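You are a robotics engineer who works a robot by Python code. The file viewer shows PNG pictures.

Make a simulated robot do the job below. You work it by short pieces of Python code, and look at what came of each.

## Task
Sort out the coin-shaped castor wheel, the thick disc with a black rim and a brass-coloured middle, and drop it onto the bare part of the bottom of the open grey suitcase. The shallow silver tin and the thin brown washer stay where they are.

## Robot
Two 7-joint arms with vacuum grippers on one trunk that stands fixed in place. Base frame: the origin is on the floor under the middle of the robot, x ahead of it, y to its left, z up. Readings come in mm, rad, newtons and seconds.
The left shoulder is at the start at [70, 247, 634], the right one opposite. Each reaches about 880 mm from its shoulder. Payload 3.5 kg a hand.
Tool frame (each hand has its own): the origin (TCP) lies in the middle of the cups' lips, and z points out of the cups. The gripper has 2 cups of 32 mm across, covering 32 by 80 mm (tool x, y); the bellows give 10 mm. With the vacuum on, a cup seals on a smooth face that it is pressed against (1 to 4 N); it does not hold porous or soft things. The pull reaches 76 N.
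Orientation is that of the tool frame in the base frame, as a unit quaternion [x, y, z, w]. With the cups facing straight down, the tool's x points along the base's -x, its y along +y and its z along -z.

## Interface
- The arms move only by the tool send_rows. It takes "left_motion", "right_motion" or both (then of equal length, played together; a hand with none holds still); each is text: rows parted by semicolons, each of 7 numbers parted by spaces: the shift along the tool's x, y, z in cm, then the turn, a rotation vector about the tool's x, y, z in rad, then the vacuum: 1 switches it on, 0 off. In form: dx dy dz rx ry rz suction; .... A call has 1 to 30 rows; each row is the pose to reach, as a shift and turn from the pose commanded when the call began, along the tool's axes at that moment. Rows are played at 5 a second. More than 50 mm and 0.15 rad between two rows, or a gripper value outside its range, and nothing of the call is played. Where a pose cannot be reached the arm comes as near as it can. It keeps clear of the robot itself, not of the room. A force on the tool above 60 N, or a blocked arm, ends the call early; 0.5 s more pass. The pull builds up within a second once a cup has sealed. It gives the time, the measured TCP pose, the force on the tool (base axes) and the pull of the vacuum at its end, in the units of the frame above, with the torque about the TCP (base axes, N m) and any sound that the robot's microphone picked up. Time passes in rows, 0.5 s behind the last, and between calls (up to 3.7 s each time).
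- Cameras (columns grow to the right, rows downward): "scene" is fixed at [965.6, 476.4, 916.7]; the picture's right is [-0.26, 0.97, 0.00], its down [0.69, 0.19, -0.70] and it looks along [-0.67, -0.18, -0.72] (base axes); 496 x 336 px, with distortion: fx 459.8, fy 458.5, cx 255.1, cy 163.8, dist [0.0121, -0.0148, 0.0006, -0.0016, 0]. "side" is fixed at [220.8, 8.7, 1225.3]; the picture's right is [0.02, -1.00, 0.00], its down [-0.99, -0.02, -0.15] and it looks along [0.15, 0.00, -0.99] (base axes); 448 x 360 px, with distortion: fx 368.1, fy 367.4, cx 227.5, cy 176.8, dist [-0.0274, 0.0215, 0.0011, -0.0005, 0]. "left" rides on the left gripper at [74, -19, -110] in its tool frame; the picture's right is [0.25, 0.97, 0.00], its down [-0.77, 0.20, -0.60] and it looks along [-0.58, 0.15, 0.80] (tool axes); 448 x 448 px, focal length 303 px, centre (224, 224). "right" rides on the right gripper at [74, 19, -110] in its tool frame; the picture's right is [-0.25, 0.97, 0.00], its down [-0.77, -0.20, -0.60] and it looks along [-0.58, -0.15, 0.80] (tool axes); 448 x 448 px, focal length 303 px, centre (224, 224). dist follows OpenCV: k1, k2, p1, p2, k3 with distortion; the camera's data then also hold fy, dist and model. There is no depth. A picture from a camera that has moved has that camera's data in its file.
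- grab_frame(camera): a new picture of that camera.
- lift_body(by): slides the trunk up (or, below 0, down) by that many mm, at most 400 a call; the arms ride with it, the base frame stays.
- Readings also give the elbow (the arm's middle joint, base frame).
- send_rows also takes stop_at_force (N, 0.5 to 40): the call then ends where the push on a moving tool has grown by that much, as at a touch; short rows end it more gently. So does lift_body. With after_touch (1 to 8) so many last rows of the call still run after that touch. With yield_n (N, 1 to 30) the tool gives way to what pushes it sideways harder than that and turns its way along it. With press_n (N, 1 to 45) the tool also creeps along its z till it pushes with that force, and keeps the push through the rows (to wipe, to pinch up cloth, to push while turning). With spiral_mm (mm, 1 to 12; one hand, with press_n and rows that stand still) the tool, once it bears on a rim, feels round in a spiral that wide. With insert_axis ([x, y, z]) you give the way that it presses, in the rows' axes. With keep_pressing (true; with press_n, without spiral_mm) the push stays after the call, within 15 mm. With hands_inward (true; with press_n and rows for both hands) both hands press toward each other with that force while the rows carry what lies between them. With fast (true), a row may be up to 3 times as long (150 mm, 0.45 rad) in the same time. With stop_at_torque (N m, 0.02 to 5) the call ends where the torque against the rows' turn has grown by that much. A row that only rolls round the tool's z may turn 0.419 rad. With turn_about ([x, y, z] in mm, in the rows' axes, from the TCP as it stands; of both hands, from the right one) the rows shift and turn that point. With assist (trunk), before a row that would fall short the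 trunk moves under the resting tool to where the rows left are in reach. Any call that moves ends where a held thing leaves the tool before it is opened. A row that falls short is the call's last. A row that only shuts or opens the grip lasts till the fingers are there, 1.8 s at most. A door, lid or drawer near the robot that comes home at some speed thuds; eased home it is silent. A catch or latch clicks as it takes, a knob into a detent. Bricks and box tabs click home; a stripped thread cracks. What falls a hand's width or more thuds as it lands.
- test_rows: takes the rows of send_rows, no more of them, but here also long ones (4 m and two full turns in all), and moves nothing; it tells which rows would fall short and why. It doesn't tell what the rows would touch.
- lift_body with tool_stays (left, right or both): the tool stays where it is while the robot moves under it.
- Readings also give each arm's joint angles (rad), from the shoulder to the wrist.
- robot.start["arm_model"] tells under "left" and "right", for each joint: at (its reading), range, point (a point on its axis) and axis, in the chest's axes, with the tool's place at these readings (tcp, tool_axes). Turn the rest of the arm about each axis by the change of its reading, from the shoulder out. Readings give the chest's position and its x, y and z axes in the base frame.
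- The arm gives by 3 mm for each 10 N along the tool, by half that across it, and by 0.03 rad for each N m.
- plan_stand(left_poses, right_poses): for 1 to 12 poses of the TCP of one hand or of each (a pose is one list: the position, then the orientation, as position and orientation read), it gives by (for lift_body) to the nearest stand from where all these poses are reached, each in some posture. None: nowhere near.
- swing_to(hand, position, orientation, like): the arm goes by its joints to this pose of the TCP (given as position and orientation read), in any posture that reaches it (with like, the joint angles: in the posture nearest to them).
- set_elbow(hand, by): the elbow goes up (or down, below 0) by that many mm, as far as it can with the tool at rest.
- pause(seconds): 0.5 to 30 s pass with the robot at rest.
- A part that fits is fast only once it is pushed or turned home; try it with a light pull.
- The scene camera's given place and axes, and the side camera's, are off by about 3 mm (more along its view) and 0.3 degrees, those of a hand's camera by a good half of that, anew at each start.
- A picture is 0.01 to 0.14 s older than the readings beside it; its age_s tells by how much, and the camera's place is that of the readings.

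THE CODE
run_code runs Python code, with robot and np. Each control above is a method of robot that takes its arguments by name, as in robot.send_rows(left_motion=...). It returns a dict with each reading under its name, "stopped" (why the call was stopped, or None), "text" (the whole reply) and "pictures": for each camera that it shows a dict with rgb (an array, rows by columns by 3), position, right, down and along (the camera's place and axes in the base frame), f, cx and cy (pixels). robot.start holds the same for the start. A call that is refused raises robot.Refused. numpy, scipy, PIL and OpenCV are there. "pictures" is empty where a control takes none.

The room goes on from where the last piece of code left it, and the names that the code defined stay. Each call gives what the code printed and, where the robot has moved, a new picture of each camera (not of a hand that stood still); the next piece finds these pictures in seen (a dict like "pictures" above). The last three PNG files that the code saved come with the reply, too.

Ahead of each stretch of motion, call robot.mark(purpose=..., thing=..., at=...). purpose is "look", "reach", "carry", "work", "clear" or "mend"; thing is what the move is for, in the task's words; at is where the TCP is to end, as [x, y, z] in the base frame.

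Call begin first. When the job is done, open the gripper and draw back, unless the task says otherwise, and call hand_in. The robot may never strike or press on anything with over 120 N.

Request:
begin()

```text
The code runs in /workdir/runs/start0.
clock: 0.0
left_position: [324.3, 380.7, 445.5]
left_orientation: [0.0, 1.0, 0.0, 0.0]
left_contact_force: [-0.7, 0.2, -0.4]
left_ft_torque: [0.02, -0.02, 0.0]
left_pull: 0.1
left_joint angles: [2.787, 0.197, -0.44, 2.47, 0.019, -0.269, -0.485]
left_elbow: [216.2, 331.5, 949.0]
right_position: [565.7, -373.0, 437.9]
right_orientation: [0.0, 1.0, 0.0, 0.0]
right_contact_force: [0.4, 0.0, 0.5]
right_ft_torque: [-0.02, 0.07, 0.01]
right_pull: 0.1
right_joint angles: [2.363, 0.414, 0.173, 1.641, 0.531, -0.651, -0.513]
right_elbow: [319.7, -383.5, 845.9]
trunk travel left (down, up): [-129.0, 711.0]
chest position: [-0.1, -0.5, 633.4]
chest axes: [[1.0, -0.0002, -0.0001], [0.0002, 1.0, 0.0], [0.0001, 0.0, 1.0]]
at 0 s; pictures: scene, right, left, side
```

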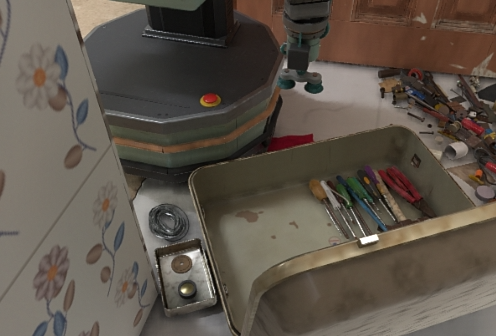

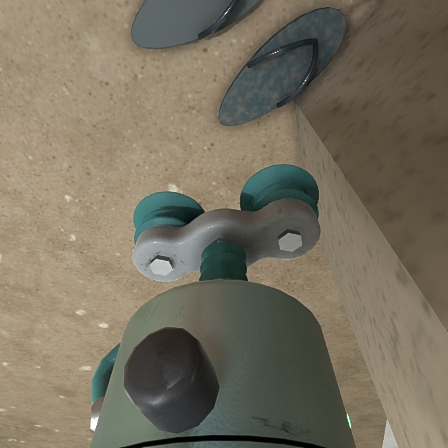

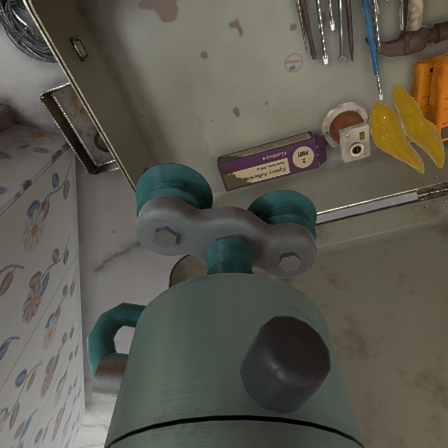

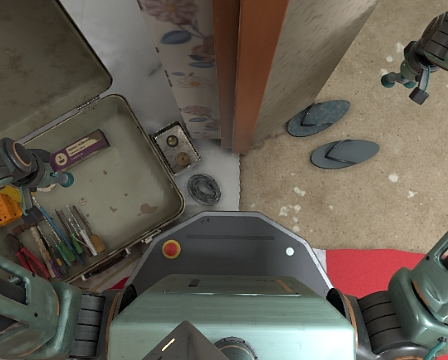

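```python
from PIL import Image
import cv2
P=robot.start['pictures']
for k,v in P.items():
    print(k,{a:(b if a!='rgb' else b.shape) for a,b in v.items()})
print(robot.start['arm_model'])
def crop(p,box,s,name):
    im=Image.fromarray(np.asarray(p['rgb']).astype(np.uint8)).crop(box)
    im=im.resize((im.width*s,im.height*s),Image.BICUBIC); im.save(name)
crop(P['scene'],(130,190,260,330),7,'a.png')
crop(P['side'],(130,100,240,220),8,'b.png')
crop(P['side'],(0,0,260,300),4,'c.png')
```

```text
scene {'position': array([965.6, 476.4, 916.7]), 'right': array([-0.2582,  0.9661,  0.    ]), 'down': array([ 0.6927,  0.1851, -0.697 ]), 'along': array([-0.6734, -0.18  , -0.717 ]), 'f': 459.8, 'cx': 255.1, 'cy': 163.8, 'fy': 458.5, 'dist': array([ 0.0121, -0.0148,  0.0006, -0.0016,  0.    ]), 'model': 'radial', 'age_s': 0.078, 'rgb': (336, 496, 3)}
right {'position': array([ 490.9, -353.6,  547.7]), 'right': array([ 2.537e-01,  9.672e-01, -3.000e-04]), 'down': array([ 0.7696, -0.2017,  0.6058]), 'along': array([ 0.5859, -0.154 , -0.7956]), 'f': 302.7, 'cx': 224.0, 'cy': 224.0, 'age_s': 0.015, 'rgb': (448, 448, 3)}
left {'position': array([249. , 361.3, 556.4]), 'right': array([-2.522e-01,  9.677e-01, -5.000e-04]), 'down': array([0.7703, 0.2011, 0.6052]), 'along': array([ 0.5857,  0.1522, -0.7961]), 'f': 302.7, 'cx': 224.0, 'cy': 224.0, 'age_s': 0.019, 'rgb': (448, 448, 3)}
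side {'position': array([ 220.8,    8.7, 1225.3]), 'right': array([ 0.0201, -0.9998,  0.    ]), 'down': array([-0.989 , -0.0199, -0.1467]), 'along': array([ 0.1466,  0.0029, -0.9892]), 'f': 368.1, 'cx': 227.5, 'cy': 176.8, 'fy': 367.4, 'dist': array([-0.0274,  0.0215,  0.0011, -0.0005,  0.    ]), 'model': 'radial', 'age_s': 0.039, 'rgb': (360, 448, 3)}
{'left': {'at': [2.78659, 0.19705, -0.44052, 2.46982, 0.0185, -0.26826, -0.48468], 'range': [[-1.15192, 2.96706], [-0.40143, 2.56563], [-2.56563, 2.56563], [0.03491, 2.51327], [-1.46608, 1.46608], [-2.00713, 2.00713], [-3.00197, 3.00197]], 'point': [[69.9, 174.2, 0.1], [69.9, 246.7, 0.1], [106.4, 267.7, 98.6], [217.1, 329.6, 316.4], [305.9, 371.0, 77.8], [324.1, 380.6, 2.9], [324.1, 380.6, -52.1]], 'axis': [[0.0, -1.0, 0.0], [-0.9377, 0.0, 0.3474], [-0.3407, -0.1958, -0.9196], [-0.4613, 0.8871, -0.0179], [0.8532, 0.4491, 0.2651], [0.4657, -0.8849, 0.0001], [-0.0001, 0.0, 1.0]], 'slides': [False, False, False, False, False, False, False], 'tcp': [324.1, 380.6, -187.1], 'tool_axes': [[-1.0, 0.0002, -0.0001], [0.0002, 1.0, 0.0], [0.0001, 0.0, -1.0]]}, 'right': {'at': [2.363, 0.41399, 0.17279, 1.64043, 0.53075, -0.65031, -0.51243], 'range': [[-1.15192, 2.96706], [-0.40143, 2.56563], [-2.56563, 2.56563], [0.03491, 2.51327], [-1.46608, 1.46608], [-2.00713, 2.00713], [-3.00197, 3.00197]], 'point': [[69.9, -174.2, 0.1], [69.9, -246.7, 0.1], [138.8, -289.8, 69.9], [322.9, -385.5, 213.0], [524.5, -350.2, 56.1], [565.5, -373.3, -5.7], [565.6, -373.3, -60.7]], 'axis': [[0.0, -1.0, 0.0], [0.712, 0.0, -0.7022], [0.6429, -0.4022, 0.6519], [0.1558, 0.9019, 0.4029], [-0.6935, 0.3903, -0.6056], [-0.4904, -0.8715, -0.0001], [0.0002, 0.0, -1.0]], 'slides': [False, False, False, False, False, False, False], 'tcp': [565.6, -373.3, -195.7], 'tool_axes':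 [[-1.0, 0.0, -0.0002], [0.0, 1.0, 0.0], [0.0002, 0.0, -1.0]]}}
at 0 s; pictures: a.png, b.png, c.png
```

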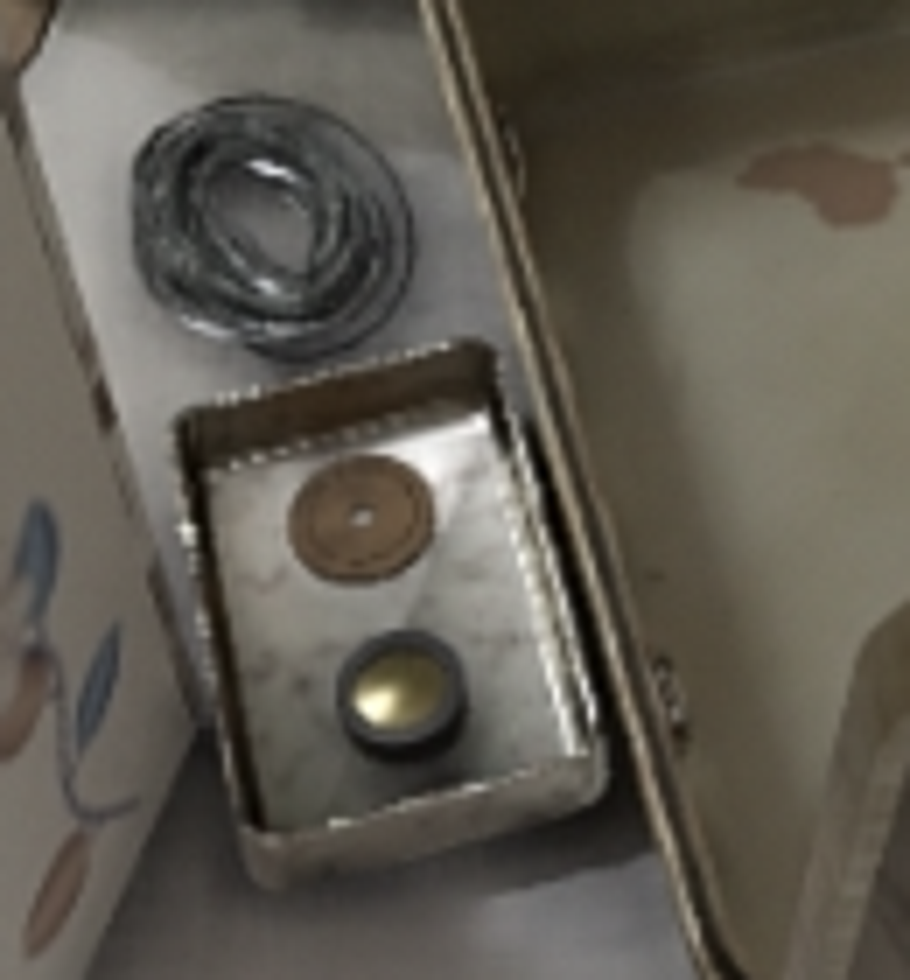

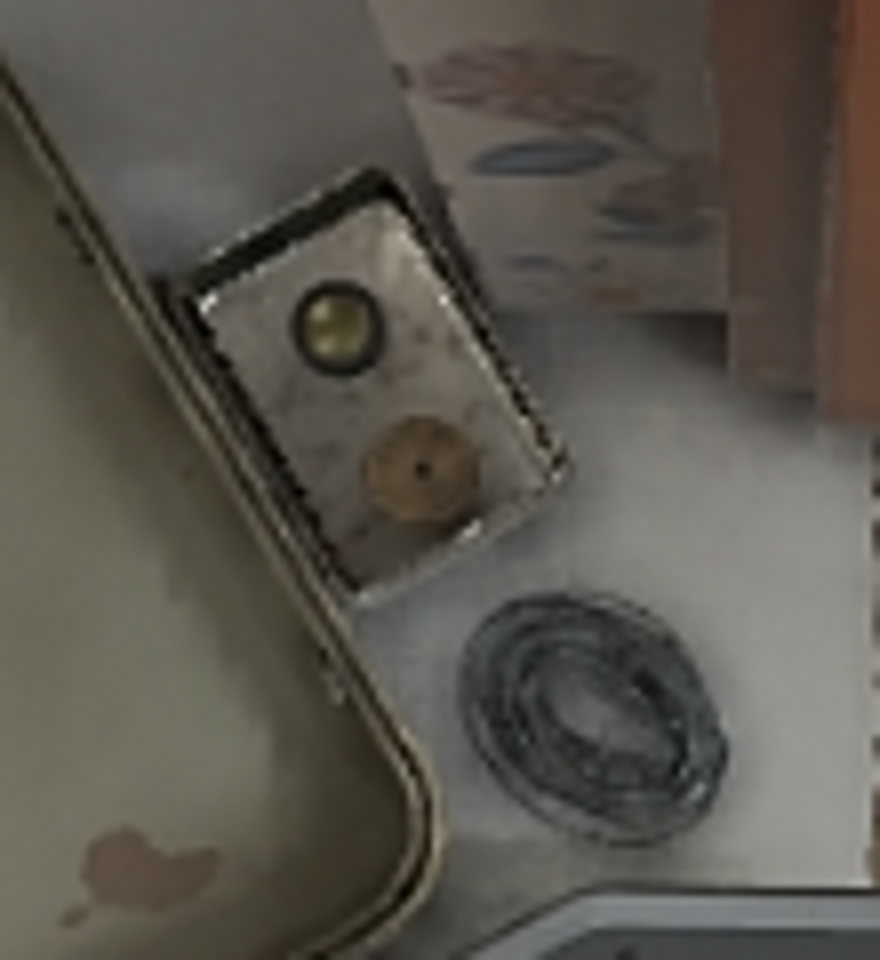

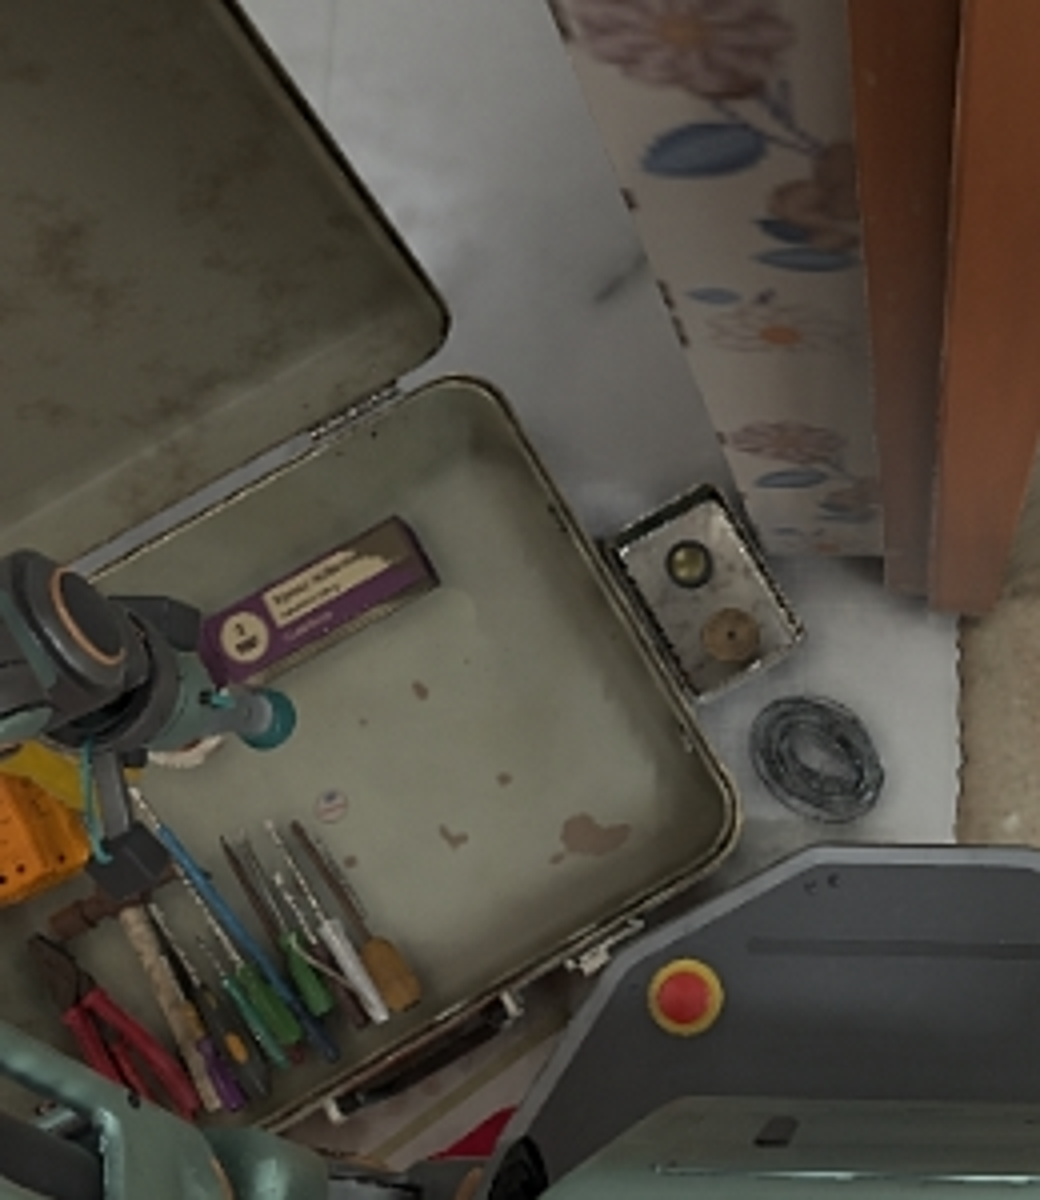

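```python
def ray(p,u,v):
    K=np.array([[p['f'],0,p['cx']],[0,p.get('fy',p['f']),p['cy']],[0,0,1.]])
    d=np.array(p['dist'],float) if 'dist' in p else np.zeros(5)
    x,y=cv2.undistortPoints(np.array([[[u,v]]],float),K,d)[0,0]
    r=x*np.array(p['right'])+y*np.array(p['down'])+np.array(p['along'])
    return np.array(p['position'],float),r/np.linalg.norm(r)
def proj(p,X):
    X=np.atleast_2d(np.array(X,float))-np.array(p['position'])
    c=np.stack([X@np.array(p['right']),X@np.array(p['down']),X@np.array(p['along'])],1)
    K=np.array([[p['f'],0,p['cx']],[0,p.get('fy',p['f']),p['cy']],[0,0,1.]])
    d=np.array(p['dist'],float) if 'dist' in p else np.zeros(5)
    return cv2.projectPoints(c,np.zeros(3),np.zeros(3),K,d)[0][:,0]
def tri(*rs):
    A=np.zeros((3,3));b=np.zeros(3)
    for o,d in rs:
        M=np.eye(3)-np.outer(d,d);A+=M;b+=M@o
    X=np.linalg.solve(A,b)
    return X.round(1),[round(np.linalg.norm(np.cross(X-o,d)),1) for o,d in rs]
def onz(r,z):
    o,d=r;return (o+d*(z-o[2])/d[2]).round(1)
sc=lambda X,Y: ray(P['scene'],130+X/7,190+Y/7)
sd=lambda X,Y: ray(P['side'],130+X/8,100+Y/8)
print('wheel',tri(sc(401,688),sd(338,327)))
print('washer',tri(sc(362,517),sd(422,469)))
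print('tin corners')
print(tri(sc(183,415),sd(572,467)))
print(tri(sc(490,340),sd(358,605)))
print(tri(sc(250,838),sd(380,165)))
print(tri(sc(605,750),sd(178,285)))
for z in (0,10,15,20):
    print(z,onz(sd(291,327),z),onz(sd(385,327),z),onz(sc(336,690),z),onz(sc(467,690),z))
print('wall base',onz(sd(478,312),0),onz(sd(728,314),0),onz(sd(368,0),0), onz(sc(197,735),0),onz(sc(85,975),0))
crop(P['scene'],(0,0,496,336),3,'a.png')
crop(P['side'],(0,0,448,360),3,'b.png')
crop(P['left'],(0,0,448,448),2,'c.png')
```

```text
wheel (array([519.2, 203.2,  11.6]), [np.float64(1.8), np.float64(1.8)])
washer (array([460.3, 166.3,   3.1]), [np.float64(1.7), np.float64(1.7)])
tin corners
(array([455.6, 103. ,  30. ]), [np.float64(4.3), np.float64(4.3)])
(array([397.9, 188.8,  24.2]), [np.float64(2.8), np.float64(2.8)])
(array([585.2, 184.6,  31.2]), [np.float64(0.8), np.float64(0.8)])
(array([531.2, 271.5,  25.5]), [np.float64(4.7), np.float64(4.7)])
0 [522.6 223.7   0. ] [523.4 183.5   0. ] [518.4 181.8   0. ] [507.9 221.5   0. ]
10 [520.1 221.9  10. ] [520.9 182.1  10. ] [523.3 185.   10. ] [512.8 224.2  10. ]
15 [518.9 221.   15. ] [519.7 181.3  15. ] [525.7 186.6  15. ] [515.3 225.6  15. ]
20 [517.7 220.2  20. ] [518.4 180.6  20. ] [528.1 188.2  20. ] [517.8 227.   20. ]
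wall base [530.7 144.    0. ] [532.   37.1   0. ] [669.5 196.9   0. ] [543.8 145.9   0. ] [623.6 145.1   0. ]
at 0 s; pictures: a.png, b.png, c.png
```

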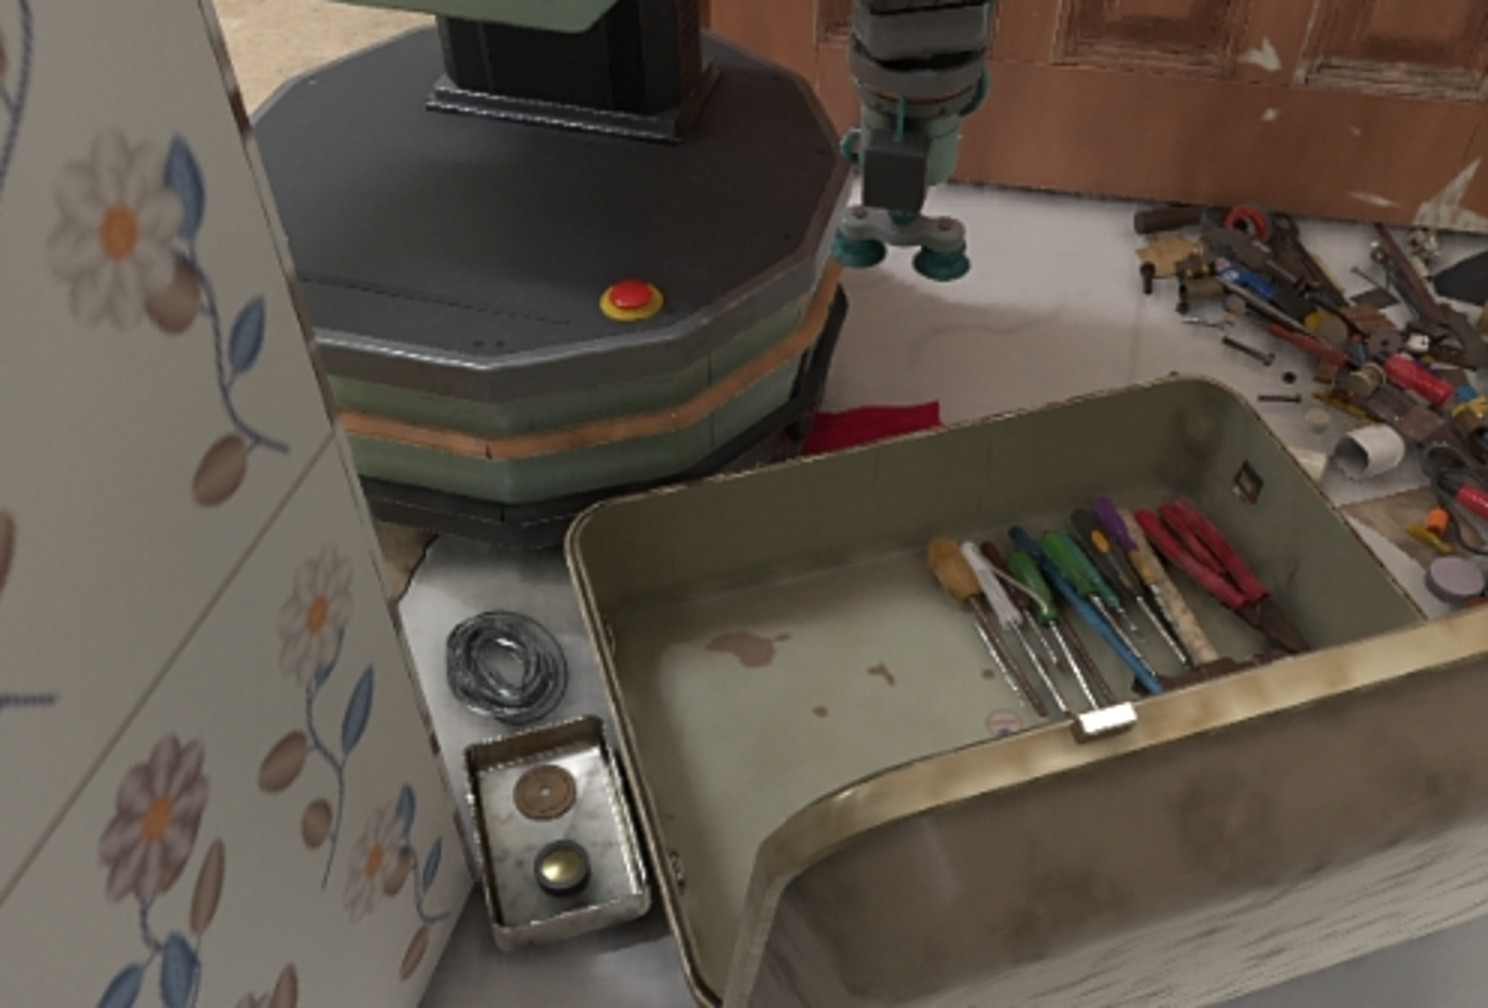

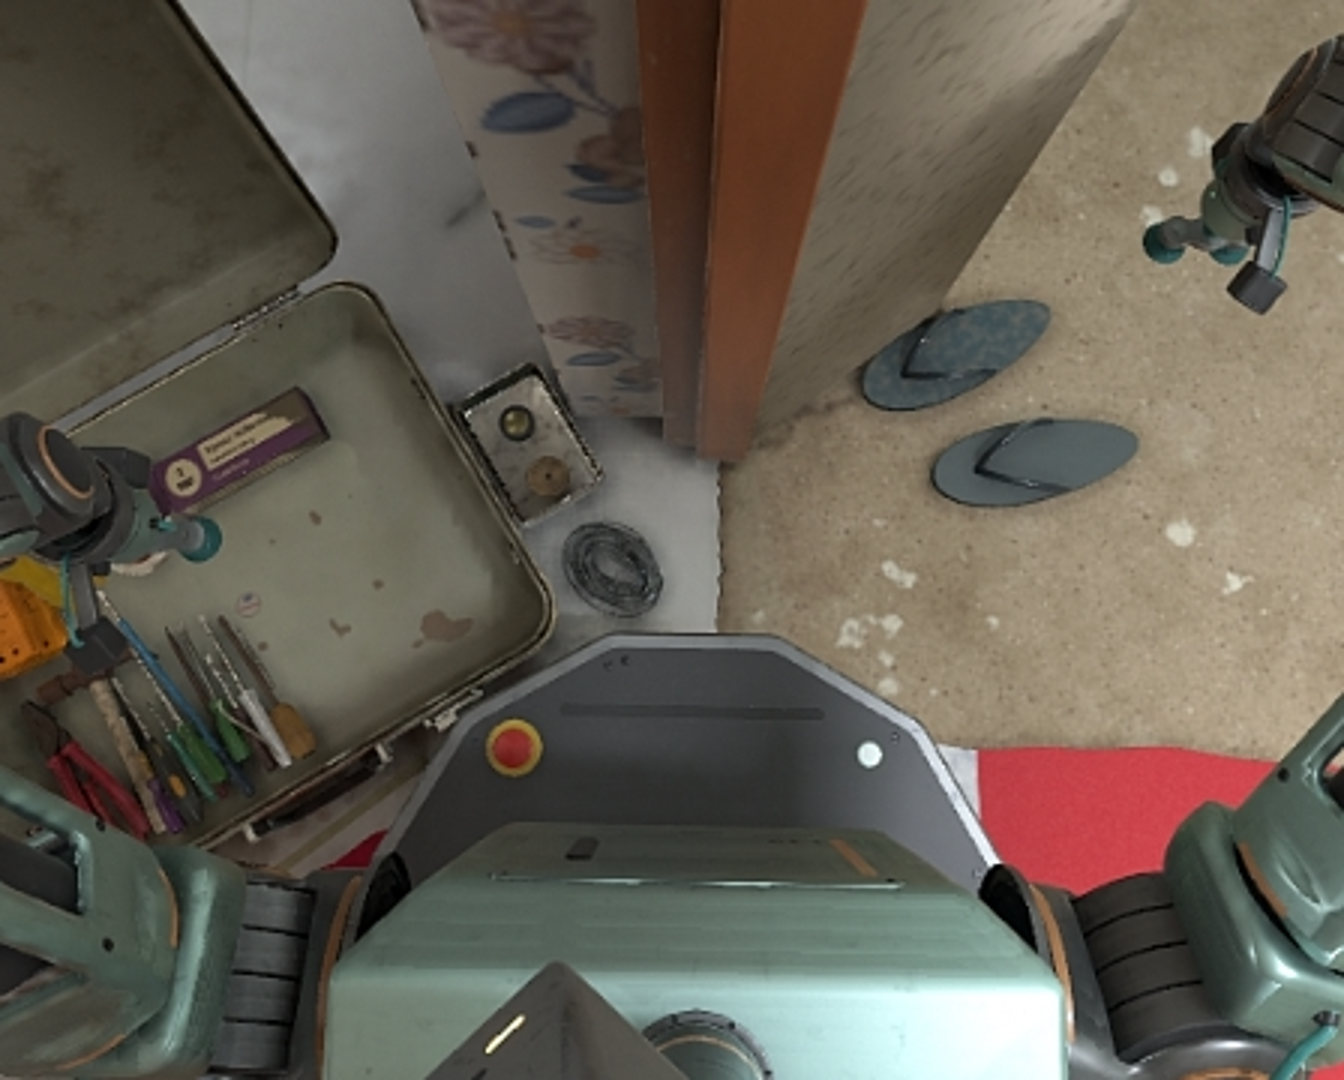

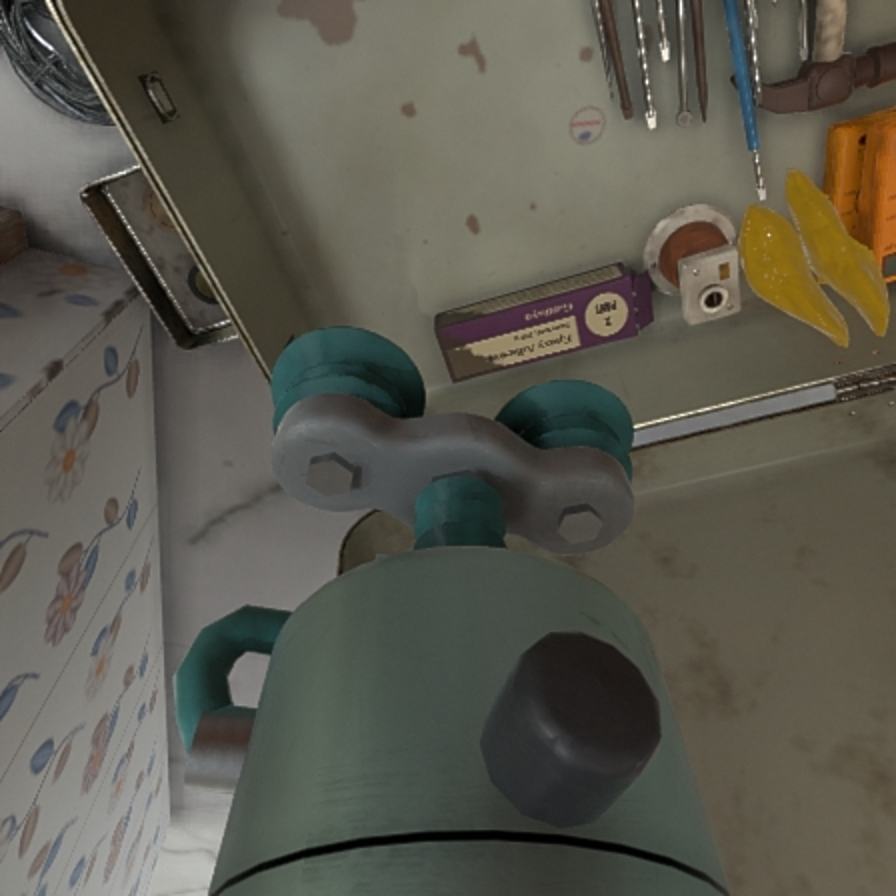

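```python
sc3=lambda X,Y: ray(P['scene'],X/3,Y/3)
sd3=lambda X,Y: ray(P['side'],X/3,Y/3)
lf=lambda X,Y: ray(P['left'],X/2,Y/2)
print('spots',tri(sc3(821,711),sd3(378,584),lf(408,109)))
print(tri(sc3(881,672),sd3(340,627),lf(473,53)))
print(tri(sc3(1003,723),sd3(248,603),lf(587,125)))
print(tri(sd3(315,517),lf(473,223)))
print('box',tri(sd3(298,388),lf(453,380)),tri(sd3(326,433),lf(435,322)))
print('tin c',tri(sd(572,467),lf(81,191),sc(183,415)),tri(sd(380,165),lf(186,349),sc(250,838)))
for z in (80,100,120,140):
    print(z)
    for pts in ([onz(sd3(380,305),z),onz(sd3(545,585),z)],[onz(sc3(570,560),z),onz(sc3(690,975),z)],[onz(lf(55,20),z),onz(lf(268,380),z)]):
        a,b=pts; 
        t=(450-a[0])/(b[0]-a[0]); print('   ',a,b,'y@450',round(a[1]+t*(b[1]-a[1]),1), np.degrees(np.arctan((b[1]-a[1])/(b[0]-a[0]))).round(1))
crop(P['scene'],(260,0,350,110),9,'a.png')
crop(P['side'],(360,0,448,120),8,'b.png')
crop(P['side'],(0,120,100,240),8,'c.png')
```

```text
spots (array([333.4, 351. ,   2.1]), [np.float64(2.5), np.float64(1.8), np.float64(1.8)])
(array([284.1, 390.3,   3.3]), [np.float64(2.0), np.float64(2.4), np.float64(1.5)])
(array([308.4, 494.2,   3.5]), [np.float64(1.8), np.float64(2.4), np.float64(1.9)])
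(array([408.5, 426.3,  -2.2]), [np.float64(1.5), np.float64(1.5)])
box (array([550.1, 444.6,  33. ]), [np.float64(0.0), np.float64(0.0)]) (array([502.3, 414.5,  16.2]), [np.float64(1.0), np.float64(1.0)])
tin c (array([455.2, 102.5,  30.2]), [np.float64(4.1), np.float64(1.1), np.float64(4.6)]) (array([584.8, 184.6,  29.7]), [np.float64(1.3), np.float64(0.8), np.float64(0.7)])
80
    [631.7 345.   80. ] [330.1 154.   80. ] y@450 229.9 32.3
    [295.1 134.2  80. ] [603.3 330.6  80. ] y@450 232.9 32.5
    [328.8 120.6  80. ] [565.6 274.1  80. ] y@450 199.2 33.0
100
    [624.5 339.2 100. ] [328.2 151.5 100. ] y@450 228.7 32.4
    [311.2 142.4 100. ] [612.  334.1 100. ] y@450 230.9 32.5
    [325.4 130.7 100. ] [552.3 277.8 100. ] y@450 211.5 33.0
120
    [617.3 333.3 120. ] [326.3 148.9 120. ] y@450 227.3 32.4
    [327.2 150.6 120. ] [620.6 337.6 120. ] y@450 228.9 32.5
    [322.1 140.8 120. ] [539.  281.4 120. ] y@450 223.7 33.0
140
    [610.2 327.4 140. ] [324.4 146.4 140. ] y@450 225.9 32.3
    [343.2 158.8 140. ] [629.3 341.1 140. ] y@450 226.9 32.5
    [318.7 150.9 140. ] [525.7 285.1 140. ] y@450 236.0 33.0
at 0 s; pictures: a.png, b.png, c.png
```

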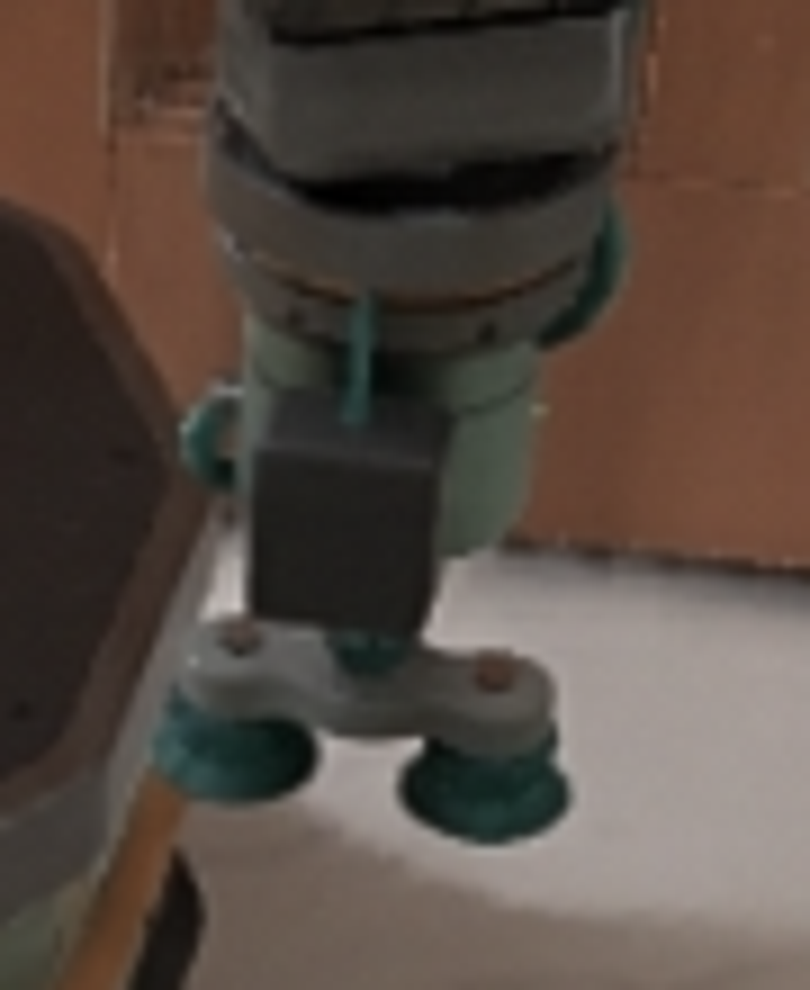

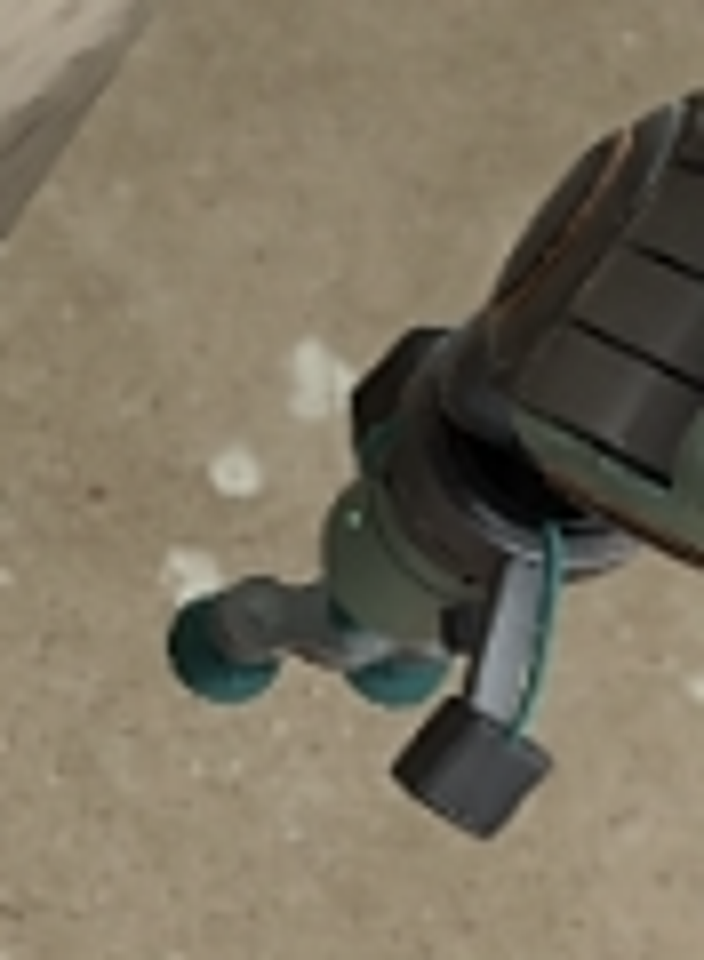

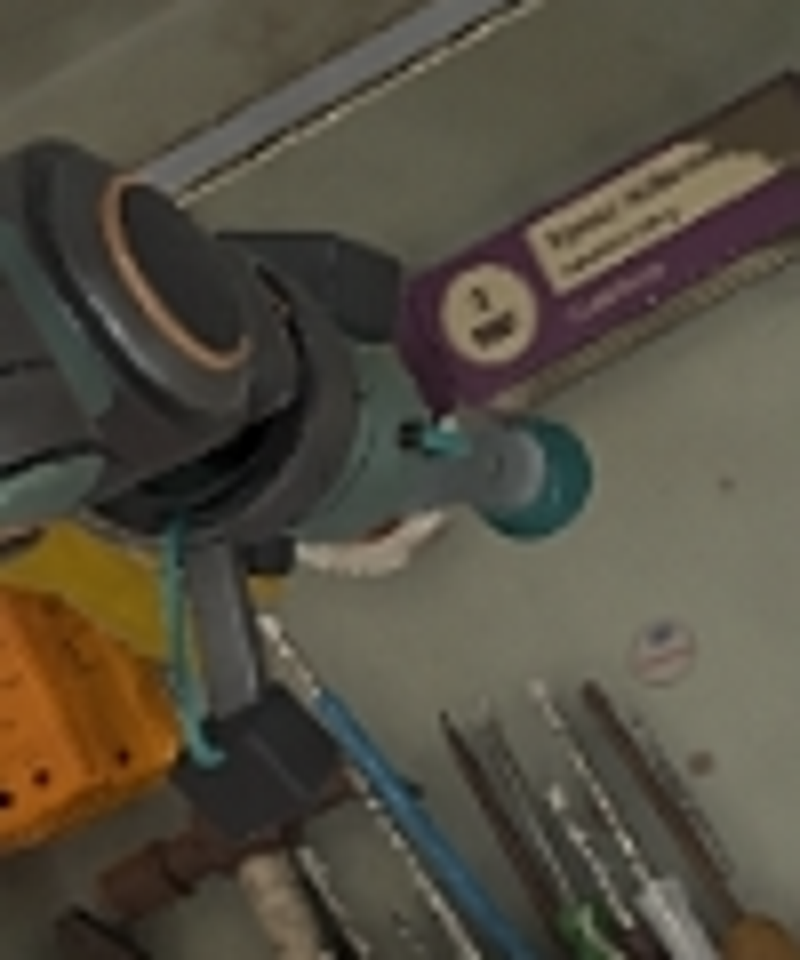

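```python
from scipy.spatial.transform import Rotation as Rot
sa=lambda X,Y: ray(P['scene'],260+X/9,Y/9)
sl=lambda X,Y: ray(P['side'],X/8,120+Y/8)
sr=lambda X,Y: ray(P['side'],360+X/8,Y/8)
T0=np.array(robot.start['left_position']);R0=Rot.from_quat(robot.start['left_orientation']).as_matrix()
tl=lambda X:(R0.T@(np.array(X)-T0)).round(1)
for n,a,b in [('blk top',(255,450),(330,235)),('blk bot',(250,615),(400,265)),('cup-y',(235,752),(530,478))]:
    X,e=tri(sa(*a),sl(*b));print(n,tl(X),e)
def onx(r,x):
    o,d=r;return o+d*(x-o[0])/d[0]
for n,a in [('body L',(245,330)),('body R',(535,380)),('body R low',(525,490)),('flange L',(210,180)),('flange R',(612,220)),('wrist L',(215,60)),('wrist R',(640,80)),('hose',(182,430)),('hoseR',(628,250)),('cup+y',(485,792))]:
    print(n,tl(onx(sa(*a),T0[0])))
for a in [(440,470),(425,635),(255,450),(250,615)]:
    print([tl(onx(sa(*a),T0[0]+k)) for k in (50,60)])
for a in [(172,770),(280,685),(340,755),(235,840),(215,700),(260,690),(185,550),(240,545)]:
    print('cam',a,[tl(onz(sl(*a),T0[2]+k)) for k in (110,125,140)])
# more frames averaged
def avg(cam,n=8):
    fs=[robot.grab_frame(camera=cam)['pictures'][cam] for i in range(n)]
    p=dict(fs[-1]);p['rgb']=np.mean([f['rgb'] for f in fs],0);return p
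A={c:avg(c,4) for c in ('scene','side')}
def cropg(p,box,s,name,g=0.6):
    a=(255*(np.asarray(p['rgb'])/255.)**g).astype(np.uint8)
    im=Image.fromarray(a).crop(box); im=im.resize((im.width*s,im.height*s),Image.LANCZOS); im.save(name)
cropg(A['scene'],(260,0,350,110),9,'a.png')
cropg(A['side'],(360,0,448,120),8,'b.png')
cropg(A['side'],(0,120,100,240),8,'c.png')
```

```text
blk top [-44.  -12.5 -94.9] [np.float64(0.4), np.float64(0.4)]
blk bot [-43.6 -12.5 -61.6] [np.float64(1.2), np.float64(1.2)]
cup-y [  1.5 -22.    0.6] [np.float64(1.3), np.float64(1.3)]
body L [ -0.  -23.1 -91. ]
body R [ -0.   28.4 -89.1]
body R low [  0.   28.8 -67.2]
flange L [  -0.   -30.6 -118.6]
flange R [  -0.    38.2 -120.9]
wrist L [  -0.   -30.8 -140.3]
wrist R [  -0.    39.9 -146.2]
hose [ -0.  -33.6 -69.4]
hoseR [  -0.    41.5 -115.9]
cup+y [-0.  27.7 -1.2]
[array([ -50. ,   19.8, -100.1]), array([ -60. ,   21.1, -106.4])]
[array([-50.,  20., -68.]), array([-60. ,  21.2, -74.8])]
[array([-50. , -11.1, -98.9]), array([ -60. ,   -9.3, -105.2])]
[array([-50. , -10.3, -66.7]), array([-60. ,  -8.5, -73.6])]
cam (172, 770) [array([  84.3,    3.5, -110. ]), array([  84.7,   -4.9, -125. ]), array([  85.1,  -13.3, -140. ])]
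cam (280, 685) [array([  64.5,  -19.4, -110. ]), array([  65.3,  -27.3, -125. ]), array([  66.2,  -35.2, -140. ])]
cam (340, 755) [array([  80.1,  -34.7, -110. ]), array([  80.6,  -42.2, -125. ]), array([  81.1,  -49.8, -140. ])]
cam (235, 840) [array([  99.8,  -12.5, -110. ]), array([  99.9,  -20.6, -125. ]), array([ 100. ,  -28.6, -140. ])]
cam (215, 700) [array([  68.2,   -4.8, -110. ]), array([  69.,  -13., -125.]), array([  69.8,  -21.2, -140. ])]
cam (260, 690) [array([  65.7,  -14.9, -110. ]), array([  66.5,  -22.9, -125. ]), array([  67.4,  -30.9, -140. ])]
cam (185, 550) [array([  33.8,    5.7, -110. ]), array([  35.4,   -2.8, -125. ]), array([  37. ,  -11.2, -140. ])]
cam (240, 545) [array([  32.4,   -7. , -110. ]), array([  34. ,  -15.1, -125. ]), array([  35.6,  -23.3, -140. ])]
at 0 s; pictures: a.png, b.png, c.png
```

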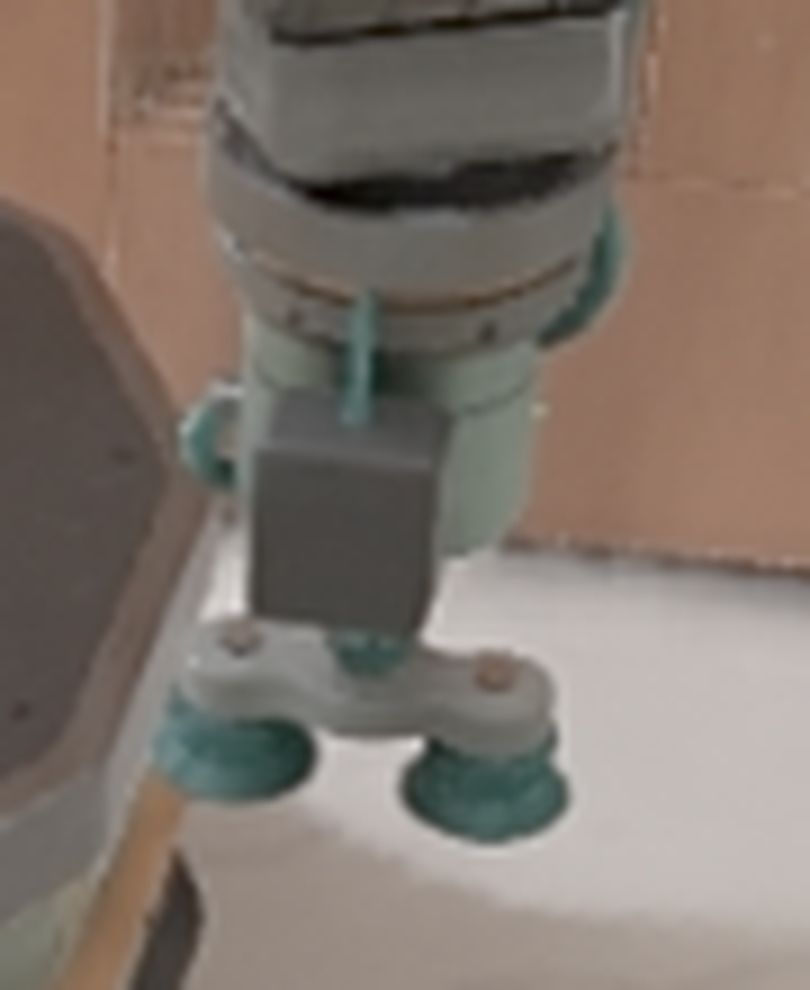

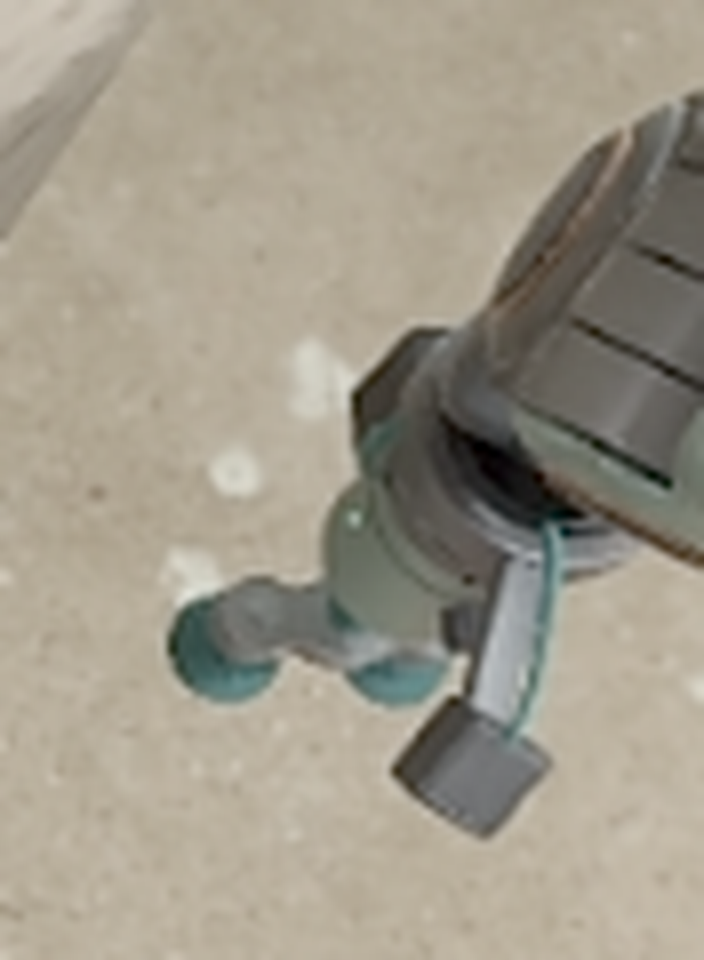

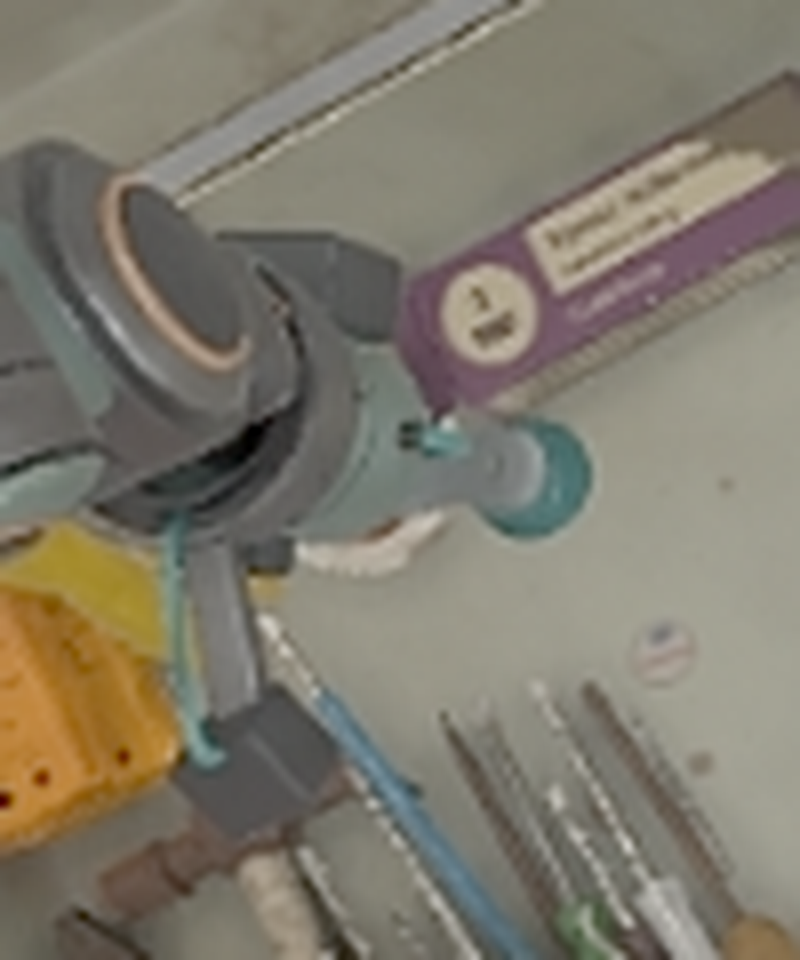

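```python
def cyl(r,z0,z1,c=(0,0),n=36):
    a=np.linspace(0,2*np.pi,n,endpoint=False)
    return np.array([[c[0]+r*np.cos(t),c[1]+r*np.sin(t),z] for z in np.linspace(z0,z1,max(2,int(abs(z1-z0)/5))) for t in a])
def box(c,ax,h,st=4):
    g=np.array(np.meshgrid(*[np.linspace(-k,k,max(2,int(2*k/st)+1)) for k in h])).reshape(3,-1).T
    return np.array(c)+g@np.array(ax)
cr=np.array([.25,.97,0]);cd=np.array([-.77,.2,-.6]);ca=np.array([-.58,.15,.8]);cp=np.array([74,-19,-110.])
rad=np.array([74,-19,0])/76.4
parts={'cup1':cyl(16,0,-28,(0,24)),'cup2':cyl(16,0,-28,(0,-24)),'body':cyl(26,-52,-105),'flange':cyl(35,-105,-150),
 'wrist':cyl(48,-150,-230),'block':box((-36,0,-78),np.eye(3),(10,16,17)),'knob':box((32,3,-85),np.eye(3),(7,7,7)),'hose':box((0,-31,-68),np.eye(3),(3,6,12)),
 'cam':box(cp-ca*12,(cr,cd,ca),(14,14,13)),'brk':box(rad*52+[0,0,-120.5],(rad,cr,(0,0,1)),(20,7,3.5))}
th=np.radians(32.4);tv=np.array([np.cos(th),np.sin(th),0]);nv=np.array([np.sin(th),-np.cos(th),0]);O=np.array([450,228,0.])
env=dict(rimz=126,rimw=4,corner=(535,143),tin=(-64,91,6,108,30))
def sbox(q,lo,hi):
    d=np.maximum(np.array(lo)-q,q-np.array(hi));return np.linalg.norm(np.maximum(d,0),axis=1)+np.minimum(d.max(1),0)
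def clear(T,R):
    out={}
    for k,p in parts.items():
        X=T+p@R.T;q=np.stack([(X-O)@tv,(X-O)@nv,X[:,2]],1)
        out[k,'case']=sbox(q,(-180,-env['rimw'],-50),(230,env['rimw'],env['rimz'])).min()
        out[k,'wall']=sbox(X,(env['corner'][0],-40,-50),(2000,env['corner'][1],3000)).min()
        if k[:3]=='cup':
            a,b,c,d,h=env['tin']
            out[k,'tin']=min(sbox(q,l,u).min() for l,u in [((a,c-1,-9),(b,c+2,h)),((a,d-2,-9),(b,d+1,h)),((b-2,c,-9),(b+1,d,h))])
    return out
def pose(W,yaw,lean=(0,0)):
    # yaw: turn about base z from the start orientation (deg); lean: top leans toward (t,n) deg
    R=Rot.from_euler('z',yaw,degrees=True).as_matrix()@R0
    l=np.radians(lean[0])*tv+np.radians(lean[1])*nv
    R=Rot.from_rotvec(np.cross([0,0,1],l)).as_matrix()@R
    return np.array(W)-R@np.array([0,24,0]),R
W=np.array([519.2,203.2,10.])
for yaw in range(-100,-10,8):
    s=f'{yaw} '
    for mx in (0,5,10):
        best=None
        for lt in np.arange(-mx,mx+.1,2.5):
            for ln in np.arange(-mx,mx+.1,2.5):
                if np.hypot(lt,ln)>mx*1.12: continue
                c=clear(*pose(W,yaw,(lt,ln)));k=min(c,key=c.get)
                if best is None or c[k]>best[0]:best=(round(float(c[k]),1),k,float(lt),float(ln))
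        s+=str(best)+' | '
    print(s)
```

```text
-100 (1.0, ('brk', 'case'), 0.0, 0.0) | (1.9, ('cup2', 'tin'), 0.0, 5.0) | (1.9, ('cup2', 'tin'), -5.0, 7.5) | 
-92 (1.0, ('brk', 'case'), 0.0, 0.0) | (4.9, ('cam', 'case'), -2.5, 5.0) | (5.0, ('brk', 'case'), -5.0, 5.0) | 
-84 (1.0, ('brk', 'case'), 0.0, 0.0) | (3.6, ('wrist', 'wall'), -2.5, 5.0) | (4.6, ('cam', 'case'), 5.0, 5.0) | 
-76 (1.0, ('brk', 'case'), 0.0, 0.0) | (4.1, ('brk', 'case'), 5.0, 2.5) | (5.1, ('cam', 'case'), 7.5, 5.0) | 
-68 (1.0, ('brk', 'case'), 0.0, 0.0) | (4.9, ('brk', 'case'), 5.0, 2.5) | (5.5, ('cam', 'case'), 10.0, 5.0) | 
-60 (1.0, ('brk', 'case'), 0.0, 0.0) | (3.7, ('cam', 'case'), 5.0, 2.5) | (5.6, ('cam', 'case'), 10.0, 2.5) | 
-52 (-2.4, ('cam', 'case'), 0.0, 0.0) | (1.3, ('brk', 'case'), 5.0, -2.5) | (3.5, ('cam', 'case'), 10.0, 0.0) | 
-44 (-4.0, ('cam', 'case'), 0.0, 0.0) | (-2.3, ('cam', 'case'), 5.0, -2.5) | (1.2, ('cam', 'case'), 10.0, -5.0) | 
-36 (-3.9, ('cam', 'case'), 0.0, 0.0) | (-3.3, ('cam', 'case'), 2.5, -5.0) | (-1.7, ('cam', 'case'), 10.0, 2.5) | 
-28 (-3.9, ('cam', 'case'), 0.0, 0.0) | (-3.7, ('cam', 'case'), 2.5, -2.5) | (-1.7, ('cam', 'case'), 10.0, 2.5) | 
-20 (-1.3, ('cam', 'case'), 0.0, 0.0) | (-0.4, ('wrist', 'wall'), 5.0, 0.0) | (2.6, ('cam', 'case'), 10.0, 0.0) | 
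-12 (-1.7, ('wrist', 'wall'), 0.0, 0.0) | (-1.4, ('cup2', 'tin'), 5.0, -2.5) | (-1.3, ('cup2', 'tin'), 10.0, 0.0) |
at 0 s; pictures: none, as the robot has not moved
```

```python
def pose2(W,yaw,lean=(0,0),cup=1):
    T,R=pose(W,yaw,lean);return np.array(W)-R@np.array([0,24*cup,0]),R
partsL=dict(parts)
partsR={k:(v*[1,-1,1] if k in('cam','brk') else v) for k,v in partsL.items()}
for nm,pp,cup,yaws in (('L',partsL,-1,range(80,130,8)),('R',partsR,-1,range(80,140,8)),('R',partsR,1,range(-60,-10,8))):
  parts=pp
  for yaw in yaws:
    s=f'{nm} {yaw} '
    for mx in (0,5):
        best=None
        for lt in np.arange(-mx,mx+.1,2.5):
            for ln in np.arange(-mx,mx+.1,2.5):
                c=clear(*pose2(W,yaw,(lt,ln),cup));k=min(c,key=c.get)
                if best is None or c[k]>best[0]:best=(round(float(c[k]),1),k,float(lt),float(ln))
        s+=str(best)+' | '
    print(s)
parts=partsL
def overlay(p,box_,s,name,lines=(),pts=(),g=0.7):
    a=(255*(np.asarray(p['rgb'])/255.)**g).astype(np.uint8)
    im=np.array(Image.fromarray(a).crop(box_).resize(((box_[2]-box_[0])*s,(box_[3]-box_[1])*s),Image.BICUBIC))
    for L in lines:
        uv=((proj(p,L)-box_[:2])*s).round().astype(np.int32);cv2.polylines(im,[uv],False,(255,0,0),1)
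    for L in pts:
        for u in ((proj(p,L)-box_[:2])*s).round().astype(int): cv2.circle(im,(int(u[0]),int(u[1])),1,(0,255,255),-1)
    Image.fromarray(im).save(name)
tn=lambda t,n,z:O+t*tv+n*nv+[0,0,z]
circ=lambda c,r:np.array([[c[0]+r*np.cos(a),c[1]+r*np.sin(a),c[2]] for a in np.linspace(0,2*np.pi,40)])
Ls=[[tn(-150,0,126),tn(200,0,126)],[[535,143,z] for z in range(0,700,50)],[tn(-64,6,30),tn(91,6,30),tn(91,108,30),tn(-64,108,30),tn(-64,6,30)],circ((519.2,203.2,11.6),20)]
overlay(A['scene'],(90,140,260,336),5,'a.png',Ls)
overlay(A['side'],(100,60,240,220),6,'b.png',Ls)
overlay(P['left'],(0,0,180,230),4,'c.png',Ls)
```

```text
L 80 (-4.0, ('block', 'case'), 0.0, 0.0) | (-1.4, ('block', 'case'), 5.0, 5.0) | 
L 88 (-3.7, ('block', 'case'), 0.0, 0.0) | (-1.0, ('block', 'case'), -5.0, 5.0) | 
L 96 (-9.3, ('cam', 'wall'), 0.0, 0.0) | (-3.2, ('block', 'case'), -5.0, 0.0) | 
L 104 (-22.1, ('cam', 'wall'), 0.0, 0.0) | (-7.0, ('cam', 'wall'), -5.0, -5.0) | 
L 112 (-27.7, ('cam', 'wall'), 0.0, 0.0) | (-18.6, ('cam', 'wall'), 0.0, -5.0) | 
L 120 (-29.2, ('cam', 'wall'), 0.0, 0.0) | (-19.6, ('cam', 'wall'), 5.0, -5.0) | 
L 128 (-28.2, ('cam', 'wall'), 0.0, 0.0) | (-13.0, ('cam', 'wall'), 5.0, -5.0) | 
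R 80 (-4.0, ('block', 'case'), 0.0, 0.0) | (-1.4, ('block', 'case'), 5.0, 5.0) | 
R 88 (-3.7, ('block', 'case'), 0.0, 0.0) | (-1.0, ('block', 'case'), 5.0, 5.0) | 
R 96 (-3.2, ('block', 'case'), 0.0, 0.0) | (0.6, ('block', 'case'), 5.0, 5.0) | 
R 104 (-2.3, ('block', 'case'), 0.0, 0.0) | (3.2, ('block', 'case'), -2.5, 5.0) | 
R 112 (1.6, ('block', 'case'), 0.0, 0.0) | (4.3, ('block', 'case'), 0.0, 2.5) | 
R 120 (-4.4, ('cam', 'wall'), 0.0, 0.0) | (4.4, ('cam', 'wall'), -5.0, 0.0) | 
R 128 (-19.1, ('cam', 'wall'), 0.0, 0.0) | (-4.1, ('cam', 'wall'), -5.0, -5.0) | 
R 136 (-33.1, ('cam', 'wall'), 0.0, 0.0) | (-18.0, ('cam', 'wall'), -5.0, -5.0) | 
R -60 (-0.1, ('cam', 'case'), 0.0, 0.0) | (-0.1, ('cam', 'case'), -2.5, 0.0) | 
R -52 (0.5, ('cam', 'case'), 0.0, 0.0) | (0.5, ('cam', 'case'), 5.0, 0.0) | 
R -44 (-0.0, ('cam', 'case'), 0.0, 0.0) | (-0.0, ('cam', 'case'), 0.0, 0.0) | 
R -36 (-2.1, ('cam', 'case'), 0.0, 0.0) | (0.1, ('brk', 'case'), 5.0, -2.5) | 
R -28 (-3.8, ('cam', 'case'), 0.0, 0.0) | (-1.5, ('cam', 'case'), 5.0, -5.0) | 
R -20 (-3.9, ('cam', 'case'), 0.0, 0.0) | (-3.6, ('cam', 'case'), 5.0, -2.5) | 
R -12 (-3.9, ('cam', 'case'), 0.0, 0.0) | (-3.7, ('cam', 'case'), 2.5, 0.0) |
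at 0 s; pictures: a.png, b.png, c.png
```

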